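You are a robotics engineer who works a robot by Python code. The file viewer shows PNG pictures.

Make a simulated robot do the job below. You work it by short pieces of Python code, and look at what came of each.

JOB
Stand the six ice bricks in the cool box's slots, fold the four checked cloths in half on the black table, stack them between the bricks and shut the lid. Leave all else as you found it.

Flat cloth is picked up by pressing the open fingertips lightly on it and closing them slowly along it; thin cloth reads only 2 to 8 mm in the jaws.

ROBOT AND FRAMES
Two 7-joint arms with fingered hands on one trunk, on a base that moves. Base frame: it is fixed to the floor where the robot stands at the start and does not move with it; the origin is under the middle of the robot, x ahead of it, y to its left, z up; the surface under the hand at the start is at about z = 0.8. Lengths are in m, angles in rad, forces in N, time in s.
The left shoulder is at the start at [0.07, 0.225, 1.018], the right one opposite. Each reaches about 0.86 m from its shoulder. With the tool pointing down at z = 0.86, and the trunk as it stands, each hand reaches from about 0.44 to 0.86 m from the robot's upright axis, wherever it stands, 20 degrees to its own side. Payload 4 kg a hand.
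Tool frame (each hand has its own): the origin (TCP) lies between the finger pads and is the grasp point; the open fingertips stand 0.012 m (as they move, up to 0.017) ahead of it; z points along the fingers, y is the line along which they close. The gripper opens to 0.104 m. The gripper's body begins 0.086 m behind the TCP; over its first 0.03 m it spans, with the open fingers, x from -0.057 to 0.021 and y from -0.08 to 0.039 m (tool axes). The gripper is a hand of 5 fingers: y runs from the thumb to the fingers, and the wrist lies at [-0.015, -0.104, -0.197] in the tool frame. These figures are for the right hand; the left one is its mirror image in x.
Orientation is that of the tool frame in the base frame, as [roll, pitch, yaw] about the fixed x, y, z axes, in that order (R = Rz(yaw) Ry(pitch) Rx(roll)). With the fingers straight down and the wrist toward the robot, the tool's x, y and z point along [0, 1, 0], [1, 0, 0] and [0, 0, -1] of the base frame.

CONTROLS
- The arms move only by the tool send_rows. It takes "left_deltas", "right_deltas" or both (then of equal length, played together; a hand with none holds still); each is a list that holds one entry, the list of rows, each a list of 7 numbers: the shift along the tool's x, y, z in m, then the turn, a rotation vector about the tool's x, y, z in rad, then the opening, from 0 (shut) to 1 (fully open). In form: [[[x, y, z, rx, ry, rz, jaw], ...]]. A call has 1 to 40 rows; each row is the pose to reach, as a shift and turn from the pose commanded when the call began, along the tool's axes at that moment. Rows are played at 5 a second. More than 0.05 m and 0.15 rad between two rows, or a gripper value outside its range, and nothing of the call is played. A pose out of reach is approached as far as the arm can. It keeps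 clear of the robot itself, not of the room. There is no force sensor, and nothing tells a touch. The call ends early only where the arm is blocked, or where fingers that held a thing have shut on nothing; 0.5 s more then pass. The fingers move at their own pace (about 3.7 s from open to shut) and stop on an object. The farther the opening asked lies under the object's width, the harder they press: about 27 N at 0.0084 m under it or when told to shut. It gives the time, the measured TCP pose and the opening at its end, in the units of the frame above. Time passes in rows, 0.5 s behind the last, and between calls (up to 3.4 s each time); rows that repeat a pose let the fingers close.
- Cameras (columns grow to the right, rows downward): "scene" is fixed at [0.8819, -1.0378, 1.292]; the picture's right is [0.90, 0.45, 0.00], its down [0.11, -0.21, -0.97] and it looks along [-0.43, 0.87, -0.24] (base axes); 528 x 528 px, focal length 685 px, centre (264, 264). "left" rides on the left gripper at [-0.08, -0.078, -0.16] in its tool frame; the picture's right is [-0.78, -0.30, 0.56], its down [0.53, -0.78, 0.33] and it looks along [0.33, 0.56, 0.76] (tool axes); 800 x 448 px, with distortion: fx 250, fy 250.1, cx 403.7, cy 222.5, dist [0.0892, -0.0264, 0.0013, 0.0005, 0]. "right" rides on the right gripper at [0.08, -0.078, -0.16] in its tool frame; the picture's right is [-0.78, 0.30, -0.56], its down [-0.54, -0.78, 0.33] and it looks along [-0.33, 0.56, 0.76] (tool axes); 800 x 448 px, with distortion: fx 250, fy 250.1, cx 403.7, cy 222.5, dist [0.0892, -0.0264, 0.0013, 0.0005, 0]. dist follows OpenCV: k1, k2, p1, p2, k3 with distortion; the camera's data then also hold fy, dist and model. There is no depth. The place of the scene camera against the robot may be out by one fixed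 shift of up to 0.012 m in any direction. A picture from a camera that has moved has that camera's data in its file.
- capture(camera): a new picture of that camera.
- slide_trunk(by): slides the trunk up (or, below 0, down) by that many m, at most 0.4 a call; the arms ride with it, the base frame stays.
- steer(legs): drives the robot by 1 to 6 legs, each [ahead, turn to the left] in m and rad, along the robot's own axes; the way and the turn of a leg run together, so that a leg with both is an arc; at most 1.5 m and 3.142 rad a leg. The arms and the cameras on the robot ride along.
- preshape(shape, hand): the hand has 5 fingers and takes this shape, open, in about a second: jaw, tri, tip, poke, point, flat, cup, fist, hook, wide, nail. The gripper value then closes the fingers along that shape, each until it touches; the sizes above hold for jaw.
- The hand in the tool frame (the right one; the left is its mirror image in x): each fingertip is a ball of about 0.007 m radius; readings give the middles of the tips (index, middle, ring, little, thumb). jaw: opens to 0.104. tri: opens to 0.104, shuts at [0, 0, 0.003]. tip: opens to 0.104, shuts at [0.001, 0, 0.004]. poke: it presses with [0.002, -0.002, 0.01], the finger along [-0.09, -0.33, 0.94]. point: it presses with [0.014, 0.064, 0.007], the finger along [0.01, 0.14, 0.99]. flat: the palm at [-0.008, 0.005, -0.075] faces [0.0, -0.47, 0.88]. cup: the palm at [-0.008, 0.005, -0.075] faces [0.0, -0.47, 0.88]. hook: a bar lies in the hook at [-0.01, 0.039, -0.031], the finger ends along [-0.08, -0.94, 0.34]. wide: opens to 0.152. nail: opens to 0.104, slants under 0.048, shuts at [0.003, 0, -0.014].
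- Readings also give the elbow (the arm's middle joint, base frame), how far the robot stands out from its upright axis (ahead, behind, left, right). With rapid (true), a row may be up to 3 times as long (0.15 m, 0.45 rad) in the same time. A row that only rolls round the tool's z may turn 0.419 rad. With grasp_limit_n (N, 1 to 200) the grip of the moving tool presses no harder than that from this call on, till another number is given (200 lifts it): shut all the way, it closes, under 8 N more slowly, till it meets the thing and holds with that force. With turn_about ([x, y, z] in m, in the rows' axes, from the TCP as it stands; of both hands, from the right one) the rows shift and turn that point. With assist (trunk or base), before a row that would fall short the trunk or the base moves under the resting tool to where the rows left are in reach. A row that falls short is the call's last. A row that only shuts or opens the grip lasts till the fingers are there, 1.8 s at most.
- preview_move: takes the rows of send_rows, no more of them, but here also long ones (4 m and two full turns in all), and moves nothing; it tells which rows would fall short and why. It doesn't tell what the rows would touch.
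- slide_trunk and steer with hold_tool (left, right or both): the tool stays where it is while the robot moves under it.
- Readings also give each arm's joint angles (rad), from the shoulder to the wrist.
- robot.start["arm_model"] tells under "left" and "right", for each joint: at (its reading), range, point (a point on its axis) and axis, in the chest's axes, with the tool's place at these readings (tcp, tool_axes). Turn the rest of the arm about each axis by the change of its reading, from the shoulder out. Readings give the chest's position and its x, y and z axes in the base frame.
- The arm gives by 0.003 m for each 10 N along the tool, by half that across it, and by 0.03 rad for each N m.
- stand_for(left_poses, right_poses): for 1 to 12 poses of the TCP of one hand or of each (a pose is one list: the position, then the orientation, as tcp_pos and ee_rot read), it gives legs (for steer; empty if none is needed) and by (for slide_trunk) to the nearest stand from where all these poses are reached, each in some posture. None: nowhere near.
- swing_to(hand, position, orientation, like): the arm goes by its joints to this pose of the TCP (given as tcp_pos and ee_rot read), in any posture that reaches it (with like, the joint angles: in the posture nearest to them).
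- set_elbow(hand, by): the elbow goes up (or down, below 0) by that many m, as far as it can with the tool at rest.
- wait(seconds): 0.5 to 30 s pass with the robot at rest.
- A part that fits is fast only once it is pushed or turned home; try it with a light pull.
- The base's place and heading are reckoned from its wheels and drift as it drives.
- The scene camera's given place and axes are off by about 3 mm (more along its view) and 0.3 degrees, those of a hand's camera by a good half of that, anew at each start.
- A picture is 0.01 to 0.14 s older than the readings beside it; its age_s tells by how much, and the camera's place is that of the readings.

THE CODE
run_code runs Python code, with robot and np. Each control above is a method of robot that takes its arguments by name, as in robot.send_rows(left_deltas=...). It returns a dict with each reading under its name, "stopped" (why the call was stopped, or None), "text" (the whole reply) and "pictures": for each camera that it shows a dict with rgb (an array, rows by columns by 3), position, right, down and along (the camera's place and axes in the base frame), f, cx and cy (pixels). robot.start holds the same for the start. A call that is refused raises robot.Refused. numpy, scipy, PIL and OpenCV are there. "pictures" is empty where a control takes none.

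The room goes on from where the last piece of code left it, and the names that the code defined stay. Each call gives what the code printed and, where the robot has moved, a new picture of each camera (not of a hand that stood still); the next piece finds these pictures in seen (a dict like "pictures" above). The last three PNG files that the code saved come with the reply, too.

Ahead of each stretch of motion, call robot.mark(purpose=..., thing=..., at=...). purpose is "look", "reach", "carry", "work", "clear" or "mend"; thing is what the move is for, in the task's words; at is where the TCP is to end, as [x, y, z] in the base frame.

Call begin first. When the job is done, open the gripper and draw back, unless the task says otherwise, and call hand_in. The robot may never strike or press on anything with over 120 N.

Request:
begin()

```text
The code runs in /workdir/runs/start0.
clock: 0.0
left_tcp_pos: [0.5777, -0.0817, 1.2]
left_ee_rot: [-3.142, 0.0, 1.571]
left_gripper_width: 0.1036
left_shape: jaw
left_fingertips: [[-0.006, 0.0574, 0.0027], [0.0116, 0.0592, 0.0041], [0.0275, 0.06, -0.0002], [0.0426, 0.0567, -0.0188], [0.0004, -0.059, 0.0013]]
left_joint angles: [2.267, -0.216, -1.374, 0.565, -1.702, 1.712, -2.363]
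left_elbow: [0.312, 0.135, 1.225]
right_tcp_pos: [0.3631, -0.4905, 1.2498]
right_ee_rot: [-3.14, 0.0, 1.573]
right_gripper_width: 0.1036
right_shape: jaw
right_fingertips: [[0.006, 0.0579, 0.003], [-0.0118, 0.0595, 0.0048], [-0.0281, 0.0589, -0.0002], [-0.0433, 0.0566, -0.0187], [-0.0002, -0.0585, 0.0021]]
right_joint angles: [0.209, 2.224, 0.45, 1.223, 2.147, -1.696, -0.024]
right_elbow: [0.044, -0.482, 1.224]
trunk travel left (down, up): [-0.513, 0.427]
robot x, y, heading: [0.0009, 0.0011, -0.009]
stands out: [0.65, 0.27, 0.31, 0.56]
chest position: [0.0002, -0.0002, 1.0175]
chest axes: [[1.0, 0.0, -0.0002], [0.0, 1.0, 0.0002], [0.0002, -0.0002, 1.0]]
at 0 s; pictures: scene, right, left
```

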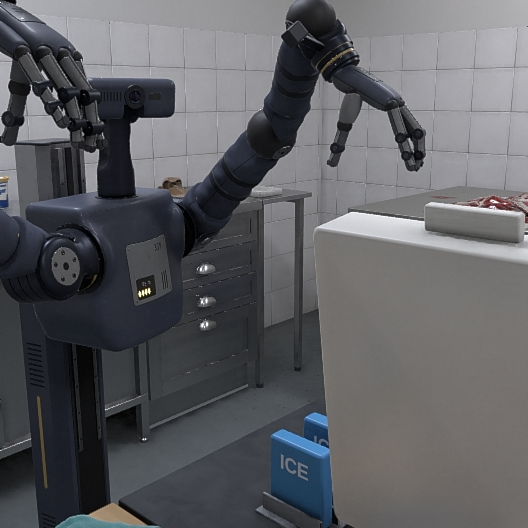

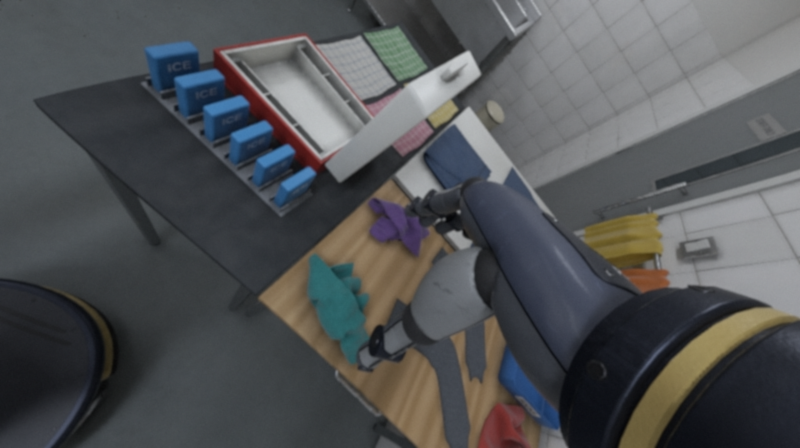

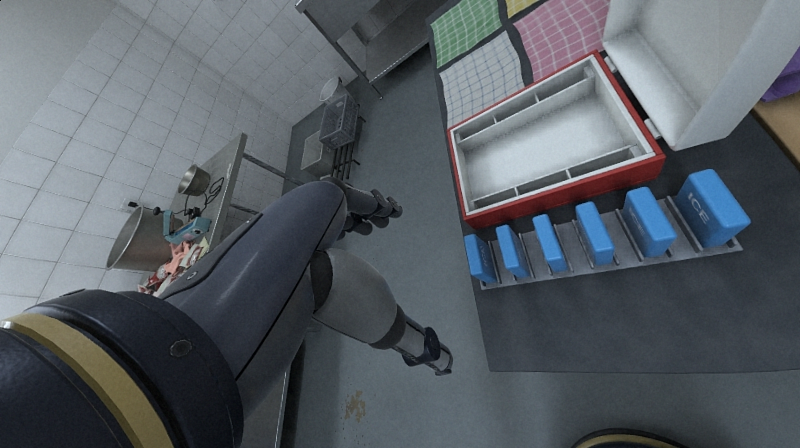

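```python
import numpy as np, cv2, json
from PIL import Image
np.set_printoptions(precision=4, suppress=True)
st=robot.start
print(st.keys())
for k,v in st['pictures'].items():
    print(k,{a:(b if a!='rgb' else b.shape) for a,b in v.items()})
print(st['arm_model'])
print(st['text'])
for k,v in st['pictures'].items():
    im=Image.fromarray(v['rgb']); im.resize((im.width*2,im.height*2),Image.LANCZOS).save(f'{k}0.png')
print([a for a in dir(robot) if not a.startswith('_')])
```

```text
dict_keys(['stopped', 'text', 'clock', 'left_tcp_pos', 'left_ee_rot', 'left_gripper_width', 'left_shape', 'left_fingertips', 'left_joint angles', 'left_elbow', 'right_tcp_pos', 'right_ee_rot', 'right_gripper_width', 'right_shape', 'right_fingertips', 'right_joint angles', 'right_elbow', 'trunk travel left (down, up)', 'robot x, y, heading', 'stands out', 'chest position', 'chest axes', 'pictures', 'arm_model'])
scene {'position': array([ 0.8819, -1.0378,  1.292 ]), 'right': array([0.895, 0.446, 0.   ]), 'down': array([ 0.1066, -0.2139, -0.971 ]), 'along': array([-0.433 ,  0.8691, -0.239 ]), 'f': 685.3, 'cx': 264.0, 'cy': 264.0, 'age_s': 0.084, 'rgb': (528, 528, 3)}
right {'position': array([ 0.2857, -0.4108,  1.4101]), 'right': array([ 0.2993, -0.7748,  0.5569]), 'down': array([-0.7757, -0.5375, -0.3309]), 'along': array([ 0.5557, -0.3329, -0.7618]), 'f': 250.0, 'cx': 403.7, 'cy': 222.5, 'fy': 250.1, 'dist': array([ 0.0892, -0.0264,  0.0013,  0.0005,  0.    ]), 'model': 'radial', 'age_s': 0.085, 'rgb': (448, 800, 3)}
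left {'position': array([ 0.5001, -0.1613,  1.3604]), 'right': array([-0.295 , -0.7767, -0.5565]), 'down': array([-0.7776,  0.5335, -0.3325]), 'along': array([ 0.5553,  0.3347, -0.7614]), 'f': 250.0, 'cx': 403.7, 'cy': 222.5, 'fy': 250.1, 'dist': array([ 0.0892, -0.0264,  0.0013,  0.0005,  0.    ]), 'model': 'radial', 'age_s': 0.087, 'rgb': (448, 800, 3)}
{'left': {'at': [2.26666, -0.21642, -1.37357, 0.56479, -1.70222, 1.71182, -2.36405], 'range': [[-1.15192, 2.96706], [-0.40143, 2.56563], [-2.56563, 2.56563], [0.03491, 2.51327], [-2.86234, 2.86234], [-2.00713, 2.00713], [-3.00197, 3.00197]], 'point': [[0.0698, 0.1552, 0.0], [0.0698, 0.2252, 0.0], [0.144, 0.204, 0.062], [0.3114, 0.1353, 0.207], [0.3719, 0.0803, 0.2668], [0.4729, -0.066, 0.38], [0.506, -0.066, 0.3361]], 'axis': [[0.0, -1.0, 0.0002], [-0.6412, 0.0002, 0.7674], [-0.7495, 0.2146, -0.6263], [0.5965, -0.1915, -0.7794], [-0.4793, 0.6939, -0.5373], [0.56, 0.7132, 0.4215], [-0.6017, 0.0004, 0.7988]], 'slides': [False, False, False, False, False, False, False], 'tcp': [0.5773, -0.0811, 0.1828], 'tool_axes': [[-0.0004, 1.0, -0.0008], [1.0, 0.0004, -0.0002], [-0.0002, -0.0008, -1.0]]}, 'right': {'at': [0.21031, 2.22337, 0.44977, 1.22417, 2.14745, -1.69733, -0.02391], 'range': [[-1.15192, 2.96706], [-0.40143, 2.56563], [-2.56563, 2.56563], [0.03491, 2.51327], [-2.86234, 2.86234], [-2.00713, 2.00713], [-3.00197, 3.00197]], 'point': [[0.0698, -0.1548, 0.0001], [0.0698, -0.2248, 0.0001], [0.0573, -0.3034, 0.0589], [0.0442, -0.4816, 0.2067], [0.1074, -0.5005, 0.2834], [0.2587, -0.505, 0.4302], [0.2917, -0.505, 0.3862]], 'axis': [[0.0, -1.0, 0.0002], [-0.9779, 0.0, -0.2089], [-0.1268, -0.7944, 0.5941], [-0.5747, 0.547, 0.6087], [0.7173, -0.0214, 0.6964], [-0.0169, -0.9998, -0.0133], [0.6005, 0.0005, -0.7997]], 'slides': [False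, False, False, False, False, False, False], 'tcp': [0.3627, -0.49, 0.2327], 'tool_axes': [[-0.0022, 1.0, -0.0011], [1.0, 0.0022, -0.0017], [-0.0017, -0.0011, -1.0]]}}
clock: 0.0
left_tcp_pos: [0.5777, -0.0817, 1.2]
left_ee_rot: [-3.142, 0.0, 1.571]
left_gripper_width: 0.1036
left_shape: jaw
left_fingertips: [[-0.006, 0.0574, 0.0027], [0.0116, 0.0592, 0.0041], [0.0275, 0.06, -0.0002], [0.0426, 0.0567, -0.0188], [0.0004, -0.059, 0.0013]]
left_joint angles: [2.267, -0.216, -1.374, 0.565, -1.702, 1.712, -2.363]
left_elbow: [0.312, 0.135, 1.225]
right_tcp_pos: [0.3631, -0.4905, 1.2498]
right_ee_rot: [-3.14, 0.0, 1.573]
right_gripper_width: 0.1036
right_shape: jaw
right_fingertips: [[0.006, 0.0579, 0.003], [-0.0118, 0.0595, 0.0048], [-0.0281, 0.0589, -0.0002], [-0.0433, 0.0566, -0.0187], [-0.0002, -0.0585, 0.0021]]
right_joint angles: [0.209, 2.224, 0.45, 1.223, 2.147, -1.696, -0.024]
right_elbow: [0.044, -0.482, 1.224]
trunk travel left (down, up): [-0.513, 0.427]
robot x, y, heading: [0.0009, 0.0011, -0.009]
stands out: [0.65, 0.27, 0.31, 0.56]
chest position: [0.0002, -0.0002, 1.0175]
chest axes: [[1.0, 0.0, -0.0002], [0.0, 1.0, 0.0002], [0.0002, -0.0002, 1.0]]
['Refused', 'start']
at 0 s; pictures: scene0.png, right0.png, left0.png
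```

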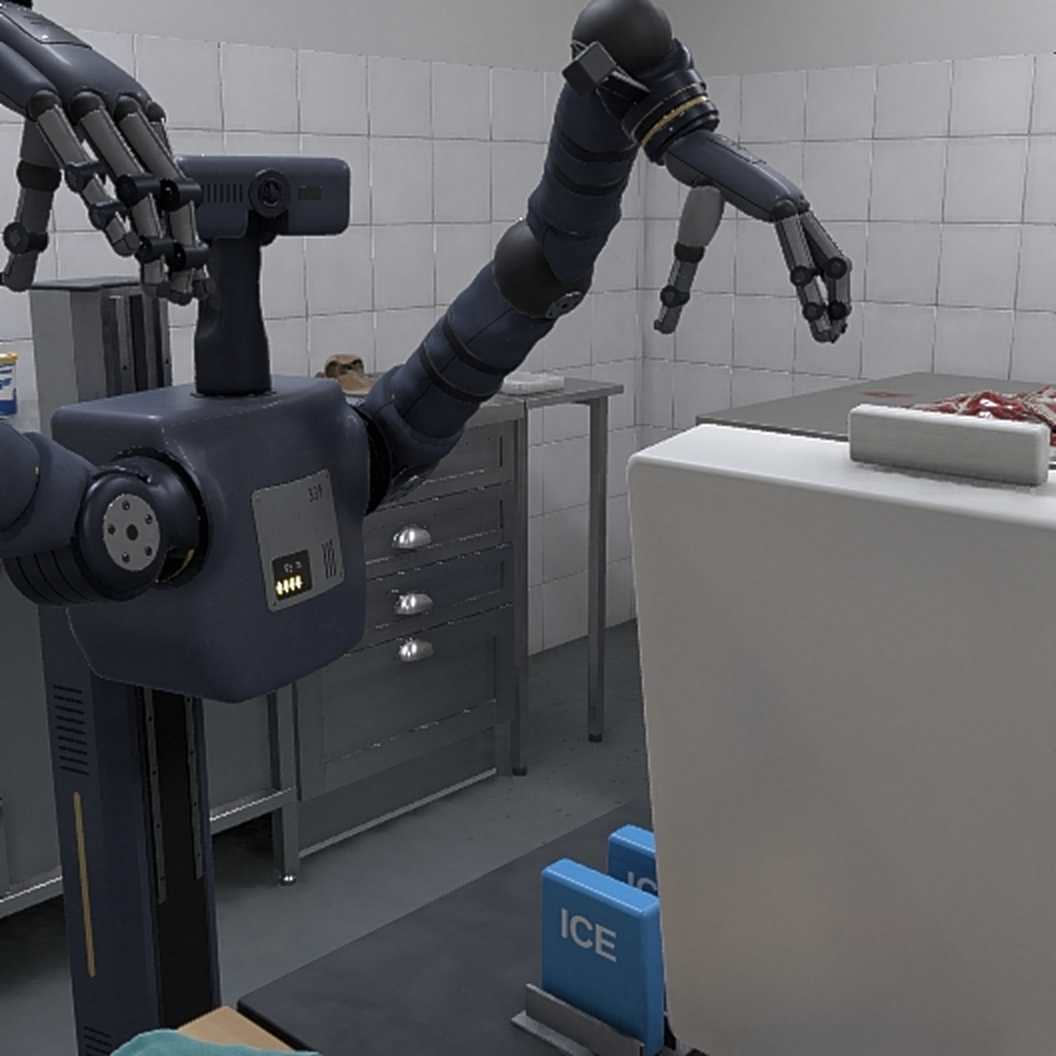

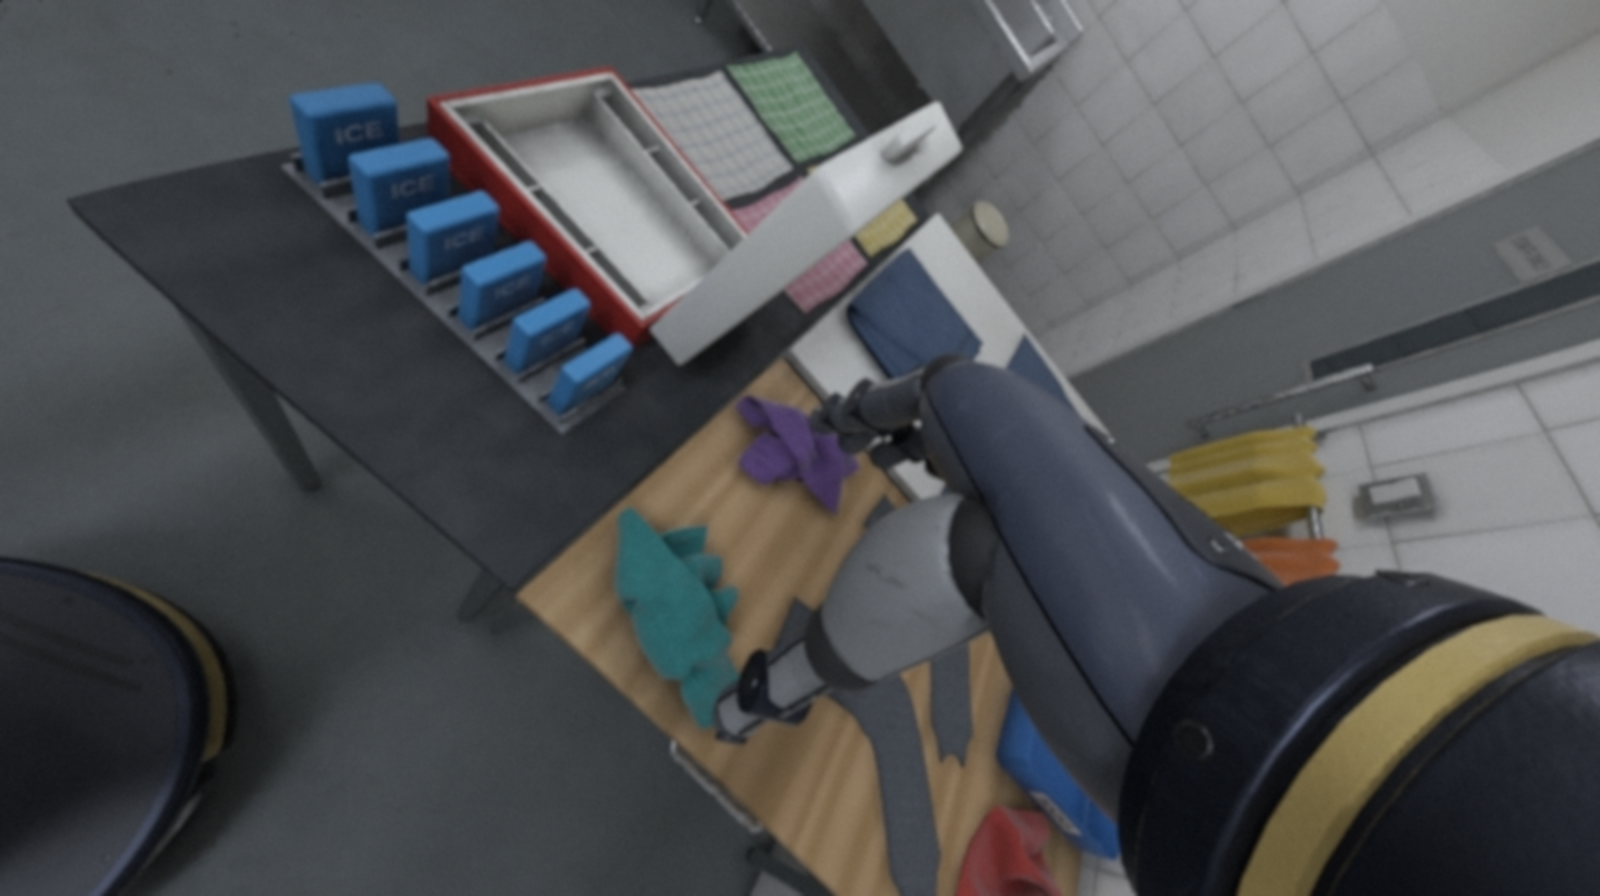

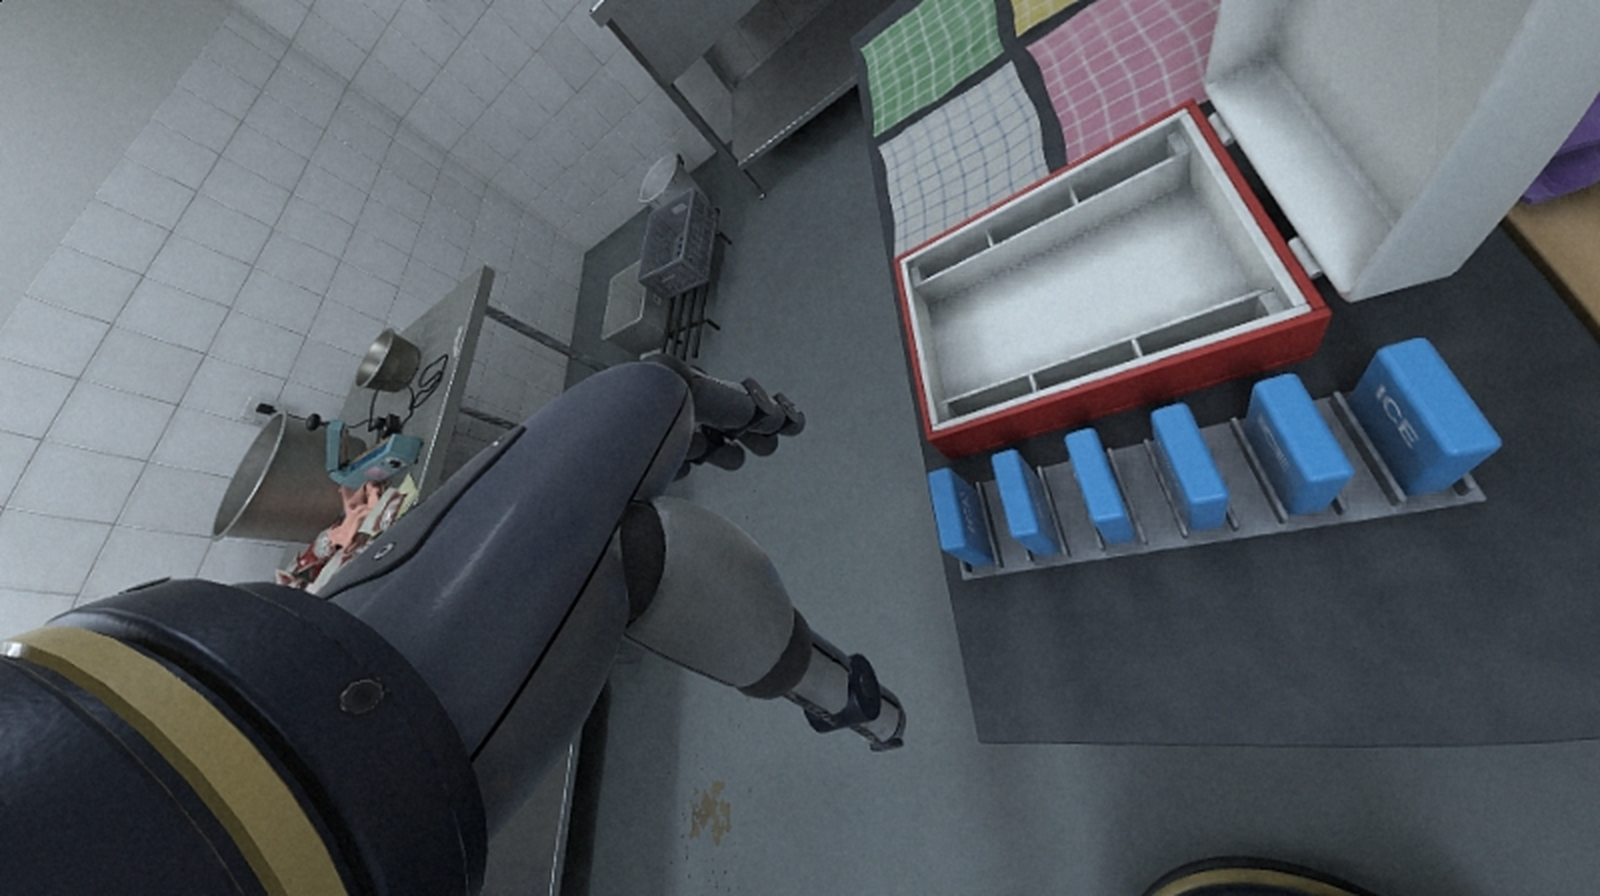

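```python
from scipy.spatial.transform import Rotation as Rot
from scipy.optimize import least_squares
P0=dict(st['pictures'])
def camR(p): return np.array([p['right'],p['down'],p['along']],float)
def Kof(p): return np.array([[p['f'],0,p['cx']],[0,p.get('fy',p['f']),p['cy']],[0,0,1.]])
def Dof(p): return np.array(p.get('dist',np.zeros(5)),float)
def proj(p,X):
    X=np.atleast_2d(np.array(X,float)); c=(X-p['position'])@camR(p).T
    z=np.maximum(c[:,2],1e-6); x=c[:,0]/z; y=c[:,1]/z
    k1,k2,p1,p2,k3=Dof(p); r2=x*x+y*y
    rad=1+k1*r2+k2*r2*r2+k3*r2**3
    xd=x*rad+2*p1*x*y+p2*(r2+2*x*x); yd=y*rad+p1*(r2+2*y*y)+2*p2*x*y
    u=p['f']*xd+p['cx']; v=p.get('fy',p['f'])*yd+p['cy']
    bad=(c[:,2]<=1e-3)|((r2>3.6)&(k1!=0))
    u[bad]=-1e4; v[bad]=-1e4
    return np.stack([u,v],1)
def ray(p,uv):
    uv=np.array(uv,float); xd=(uv[0]-p['cx'])/p['f']; yd=(uv[1]-p['cy'])/p.get('fy',p['f'])
    k1,k2,p1,p2,k3=Dof(p); x,y=xd,yd
    for _ in range(60):
        r2=x*x+y*y; rad=1+k1*r2+k2*r2*r2+k3*r2**3
        x=(xd-(2*p1*x*y+p2*(r2+2*x*x)))/rad; y=(yd-(p1*(r2+2*y*y)+2*p2*x*y))/rad
    d=np.array([x,y,1.])@camR(p); return d/np.linalg.norm(d)
def onz(p,uv,z):
    d=ray(p,uv); o=np.array(p['position']); return o+d*(z-o[2])/d[2]
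def tri(*obs):
    A=np.zeros((3,3)); b=np.zeros(3)
    for p,uv in obs:
        d=ray(p,uv); M=np.eye(3)-np.outer(d,d); A+=M; b+=M@p['position']
    X=np.linalg.solve(A,b)
    return X,[np.round(proj(p,X)[0]-np.array(uv),1) for p,uv in obs]
def ortho(p,z,xr,yr,res=0.001,grid=0.05,name=None):
    # picture: up = +x, left = +y
    xs=np.arange(xr[1],xr[0],-res); ys=np.arange(yr[1],yr[0],-res)
    XX,YY=np.meshgrid(xs,ys,indexing='ij')
    uv=proj(p,np.stack([XX.ravel(),YY.ravel(),np.full(XX.size,z)],1)).reshape(*XX.shape,2).astype(np.float32)
    im=cv2.remap(np.ascontiguousarray(p['rgb']),uv[...,0],uv[...,1],cv2.INTER_CUBIC)
    if grid:
        ov=im.copy()
        for x in np.arange(np.ceil(xr[0]/grid)*grid,xr[1],grid):
            r=int(round((xr[1]-x)/res)); cv2.line(ov,(0,r),(im.shape[1],r),(255,255,0),1); cv2.putText(im,f'{x:.2f}',(2,r-2),0,0.4,(255,255,0),1);cv2.putText(ov,f'{x:.2f}',(2,r-2),0,0.4,(255,255,0),1)
        for y in np.arange(np.ceil(yr[0]/grid)*grid,yr[1],grid):
            c=int(round((yr[1]-y)/res)); cv2.line(ov,(c,0),(c,im.shape[0]),(255,255,0),1); cv2.putText(im,f'{y:.2f}',(c+2,12),0,0.4,(255,255,0),1);cv2.putText(ov,f'{y:.2f}',(c+2,12),0,0.4,(255,255,0),1)
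        im=cv2.addWeighted(im,0.72,ov,0.28,0)
    if name: Image.fromarray(im).save(name)
    return im
def crop(p,box,s=6,name='crop.png',step=10,pts=None,gain=1.0,lines=None):
    x0,y0,x1,y1=box
    rgb=p['rgb'] if isinstance(p,dict) else p
    M=np.array([[s,0,-x0*s],[0,s,-y0*s]],float)   # pixel centre (u,v) -> ((u-x0)*s,(v-y0)*s)
    im=cv2.warpAffine(np.ascontiguousarray(rgb),M,(int((x1-x0)*s),int((y1-y0)*s)),flags=cv2.INTER_CUBIC)
    if gain!=1: im=(255*(im/255.)**(1/gain)).astype(np.uint8)
    if step:
        for u in range(int(np.ceil(x0/step)*step),x1,step):
            cv2.line(im,(int((u-x0)*s),0),(int((u-x0)*s),6),(255,255,0),1)
            if u%(2*step)==0: cv2.putText(im,str(u),(int((u-x0)*s)-12,18),0,0.4,(255,255,0),1)
        for v in range(int(np.ceil(y0/step)*step),y1,step):
            cv2.line(im,(0,int((v-y0)*s)),(6,int((v-y0)*s)),(255,255,0),1)
            if v%(2*step)==0: cv2.putText(im,str(v),(8,int((v-y0)*s)+4),0,0.4,(255,255,0),1)
    if pts is not None:
        for u,v in pts: cv2.circle(im,(int((u-x0)*s),int((v-y0)*s)),3,(255,0,255),-1)
    if lines is not None:
        for ln in lines:
            a,b=np.array(ln[0],float),np.array(ln[1],float); col=ln[2] if len(ln)>2 else (0,255,0)
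            q=proj(p,np.linspace(a,b,12))
            if (q<-5000).any(): continue
            q=((q-[x0,y0])*s*16).astype(np.int32); cv2.polylines(im,[q],False,col,1,cv2.LINE_AA,4)
    if name: Image.fromarray(im).save(name)
    return im
crop(P0['left'],(430,30,770,310),4,'cl.png')
crop(P0['right'],(120,10,500,240),4,'cr.png')
crop(P0['scene'],(230,390,380,528),6,'cs.png')
```

```text
at 0 s; pictures: cl.png, cr.png, cs.png
```

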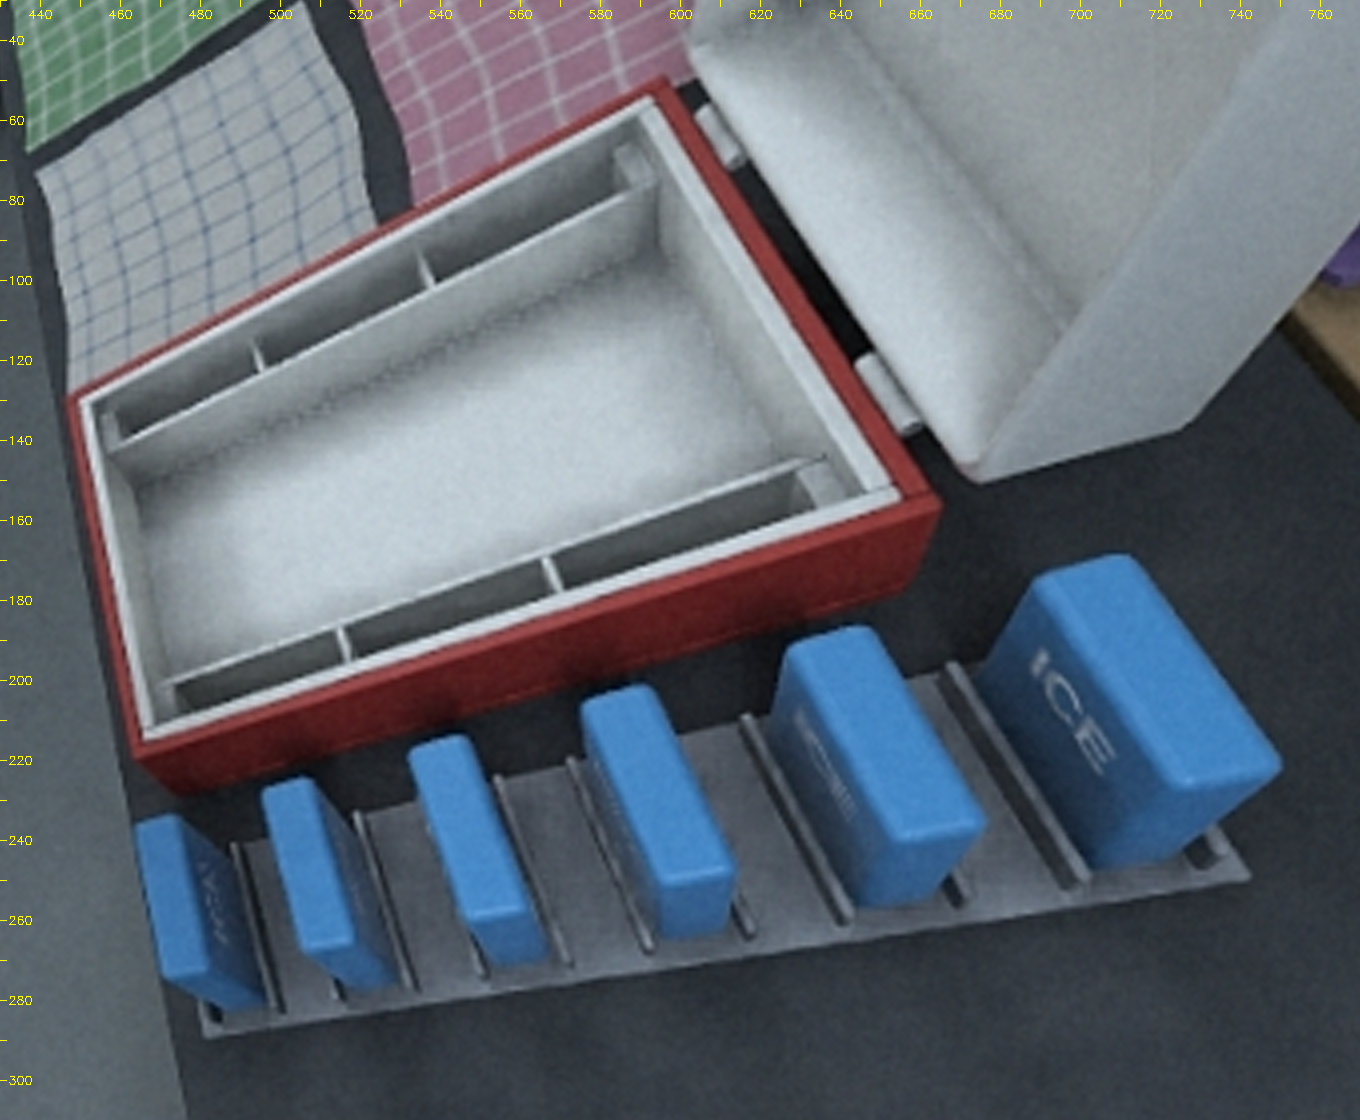

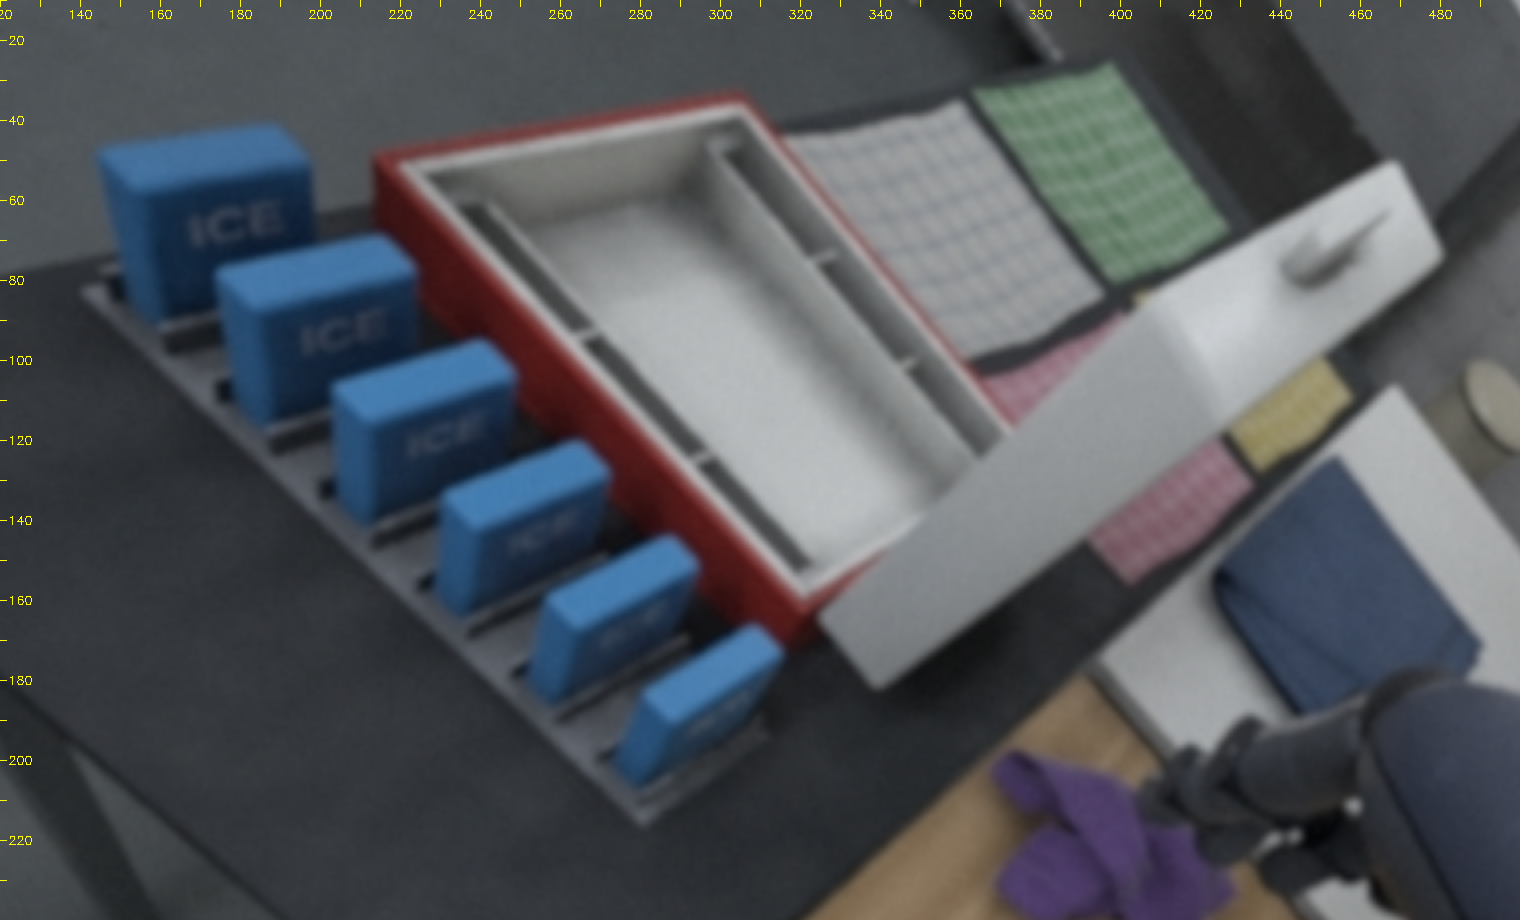

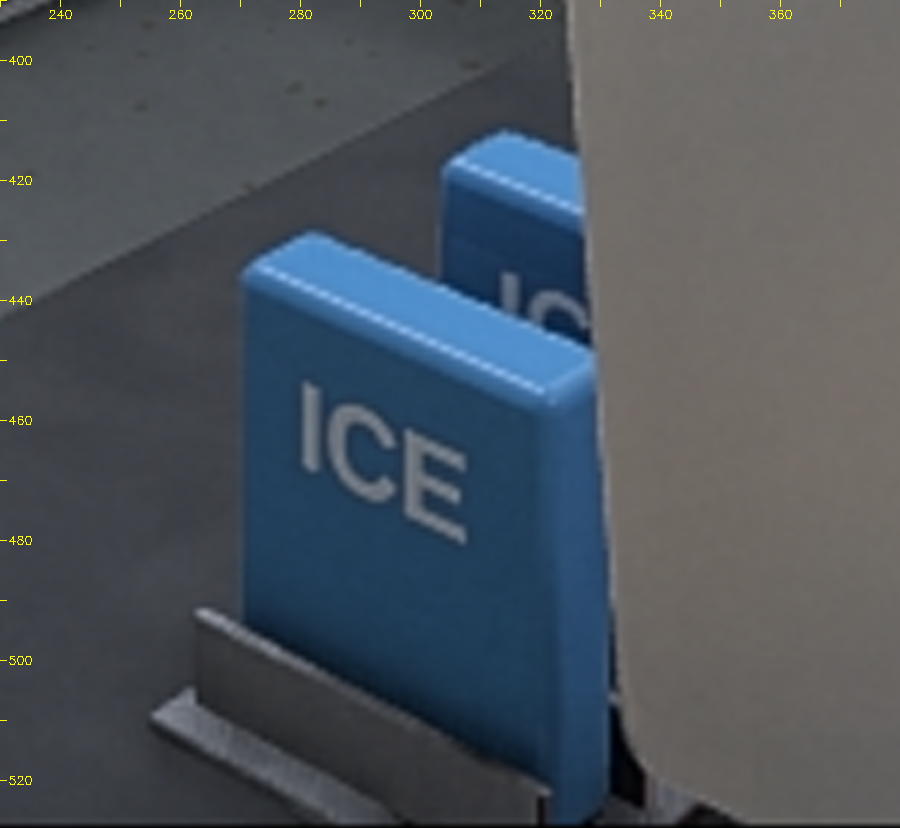

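```python
L,R_,S=P0['left'],P0['right'],P0['scene']
def l(x,y): return (430+x/4,30+y/4)
def r(x,y): return (120+x/4,10+y/4)
def s(x,y): return (230+x/6,390+y/6)
pts={'box NL':[(L,l(133,757)),(R_,r(374,156))],
'box FL':[(L,l(67,398)),(R_,r(742,91))],
'box NR':[(L,l(942,503)),(R_,r(806,618))],
'rack NL':[(L,l(203,1037)),(R_,r(80,293))],
'rack NR':[(L,l(1250,878)),(R_,r(643,826)),(S,s(150,717))],
'table NL':[(L,(489,371)),(R_,(34,101))],
'div far1':[(L,l(260,357)),(R_,r(822,257))],
'div far2':[(L,l(428,270)),(R_,r(905,366))],
'div near1':[(L,l(345,643)),(R_,r(585,336))],
'div near2':[(L,l(553,573)),(R_,r(697,460))],
'white FL':[(L,l(37,172)),(R_,r(958,101))],
'white FR':[(L,l(302,2)),(R_,r(1105,296))],
'green NL':[(L,l(27,152)),(R_,r(974,90))],
'green FL':[(L,(431,25)),(R_,r(1111,63))],
'lid low near inner':[(L,l(977,482)),(R_,r(818,620))],
'lid low near outer':[(L,l(1187,425)),(R_,r(877,688))],
'lid top near inner':[(S,(349,212)),(R_,r(1160,295))],
'lid top near outer':[(S,(314,229)),(R_,r(1222,420))],
'table NR':[(S,(119,502)),(R_,(258,297))],
}
for k,o in pts.items(): print(k,*tri(*o))
a=ortho(L,0.8,(0.2,1.6),(-0.9,0.1),0.0015,0.1); b=ortho(R_,0.8,(0.2,1.6),(-0.9,0.1),0.0015,0.1)
Image.fromarray(np.hstack([a,b])).save('o.png')
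```

```text
box NL [ 0.7723 -0.0815  0.8703] [array([-0. ,  0.5]), array([ 0.6, -0.1])]
box FL [ 1.0197 -0.1567  0.8777] [array([0. , 0.2]), array([ 0.1, -0.1])]
box NR [ 0.683  -0.3854  0.871 ] [array([-0.1,  1. ]), array([ 0.6, -0.3])]
rack NL [ 0.6432 -0.0289  0.7996] [array([-0.1,  0.5]), array([0.8, 0. ])]
rack NR [ 0.5412 -0.3801  0.802 ] [array([-2.1,  0.1]), array([0.6, 0.3]), array([-0.5, -0.6])]
table NL [0.5069 0.0307 0.7924] [array([ 0.1, -0.4]), array([-0.5, -0.1])]
div far1 [ 0.9568 -0.2555  0.8657] [array([0. , 0.4]), array([ 0.3, -0.2])]
div far2 [ 0.9325 -0.3396  0.8628] [array([0.1, 1.9]), array([ 1.1, -0.7])]
div near1 [ 0.7688 -0.1995  0.8603] [array([-0. ,  0.8]), array([ 0.7, -0.2])]
div near2 [ 0.7433 -0.2841  0.8603] [array([-0.1,  1.3]), array([ 0.9, -0.4])]
white FL [ 1.3143 -0.231   0.8152] [array([0.2, 0.8]), array([ 0.5, -0.5])]
white FR [ 1.2586 -0.4301  0.809 ] [array([0. , 0.5]), array([ 0.2, -0.2])]
green NL [ 1.343  -0.2343  0.8168] [array([0.1, 0.6]), array([ 0.3, -0.4])]
green FL [ 1.5703 -0.3068  0.8165] [array([-0.1, -0.1]), array([-0.1,  0.1])]
lid low near inner [ 0.6798 -0.392   0.881 ] [array([-0.1,  1.2]), array([ 0.6, -0.3])]
lid low near outer [ 0.664  -0.4413  0.8784] [array([-0.1,  0.7]), array([ 0.3, -0.2])]
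lid top near inner [ 0.6707 -0.4346  1.1867] [array([ 0.6, -0.7]), array([-0.2,  0.6])]
lid top near outer [ 0.6545 -0.4806  1.1769] [array([ 0.5, -0.5]), array([-0.1,  0.4])]
table NR [ 0.3738 -0.4349  0.794 ] [array([-2.6,  0.6]), array([-0.3, -1.6])]
at 0 s; pictures: o.png
```

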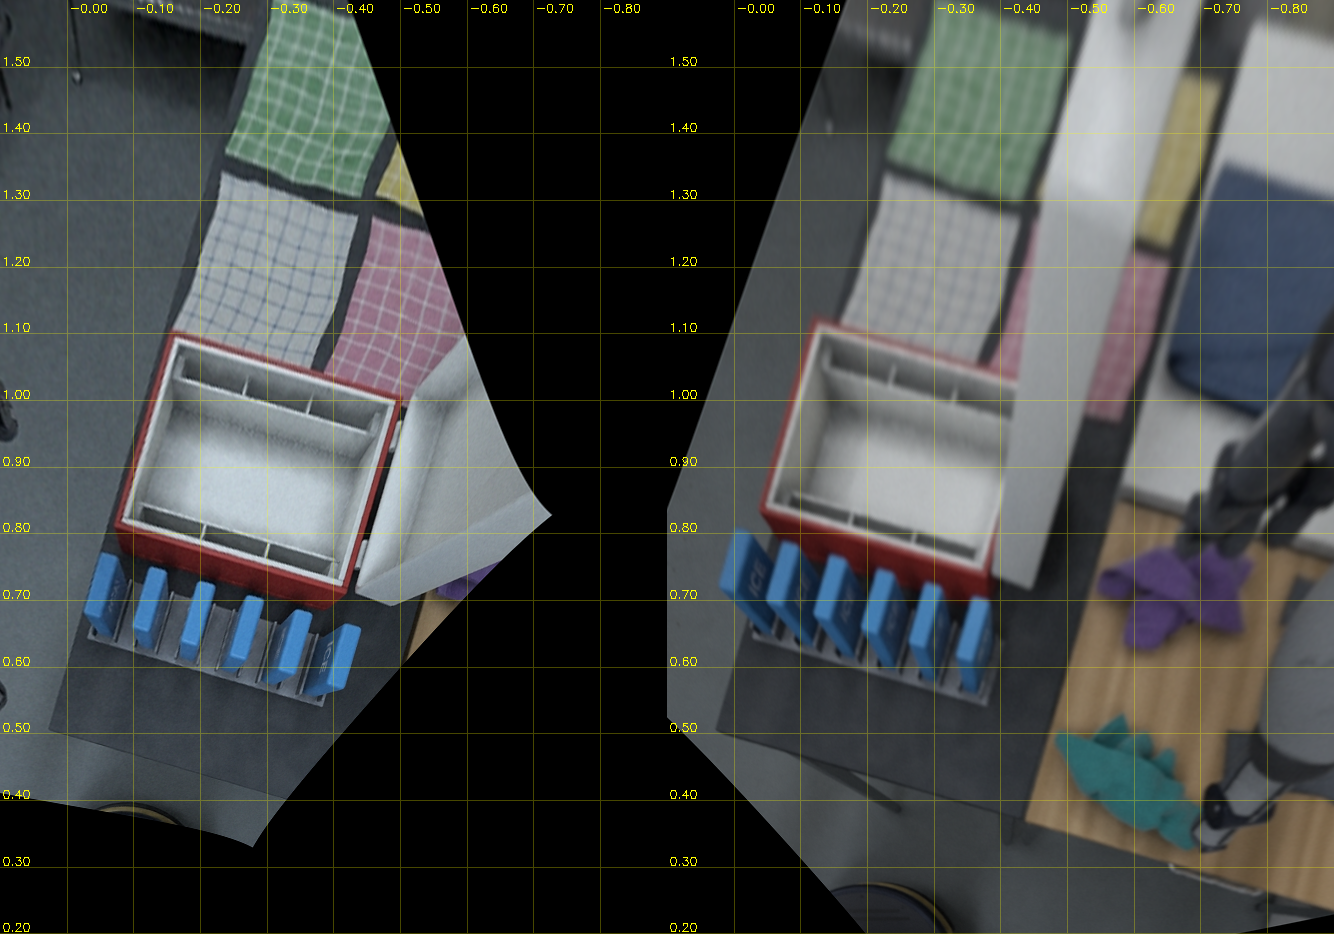

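```python
a=ortho(L,0.0,(-0.6,3.2),(-1.4,2.4),0.005,0.5); b=ortho(L,0.87,(-0.6,3.2),(-1.4,2.4),0.005,0.5)
Image.fromarray(np.hstack([a,b])).save('o.png')
a=ortho(R_,0.0,(-0.6,3.2),(-2.4,1.4),0.005,0.5); b=ortho(S,0.0,(-1.6,2.2),(-0.9,2.9),0.005,0.5)
Image.fromarray(np.hstack([a,b])).save('o2.png')
crop(L,(80,0,480,448),2.5,'cl.png',20,gain=1.3)
```

```text
at 0 s; pictures: o.png, o2.png, cl.png
```

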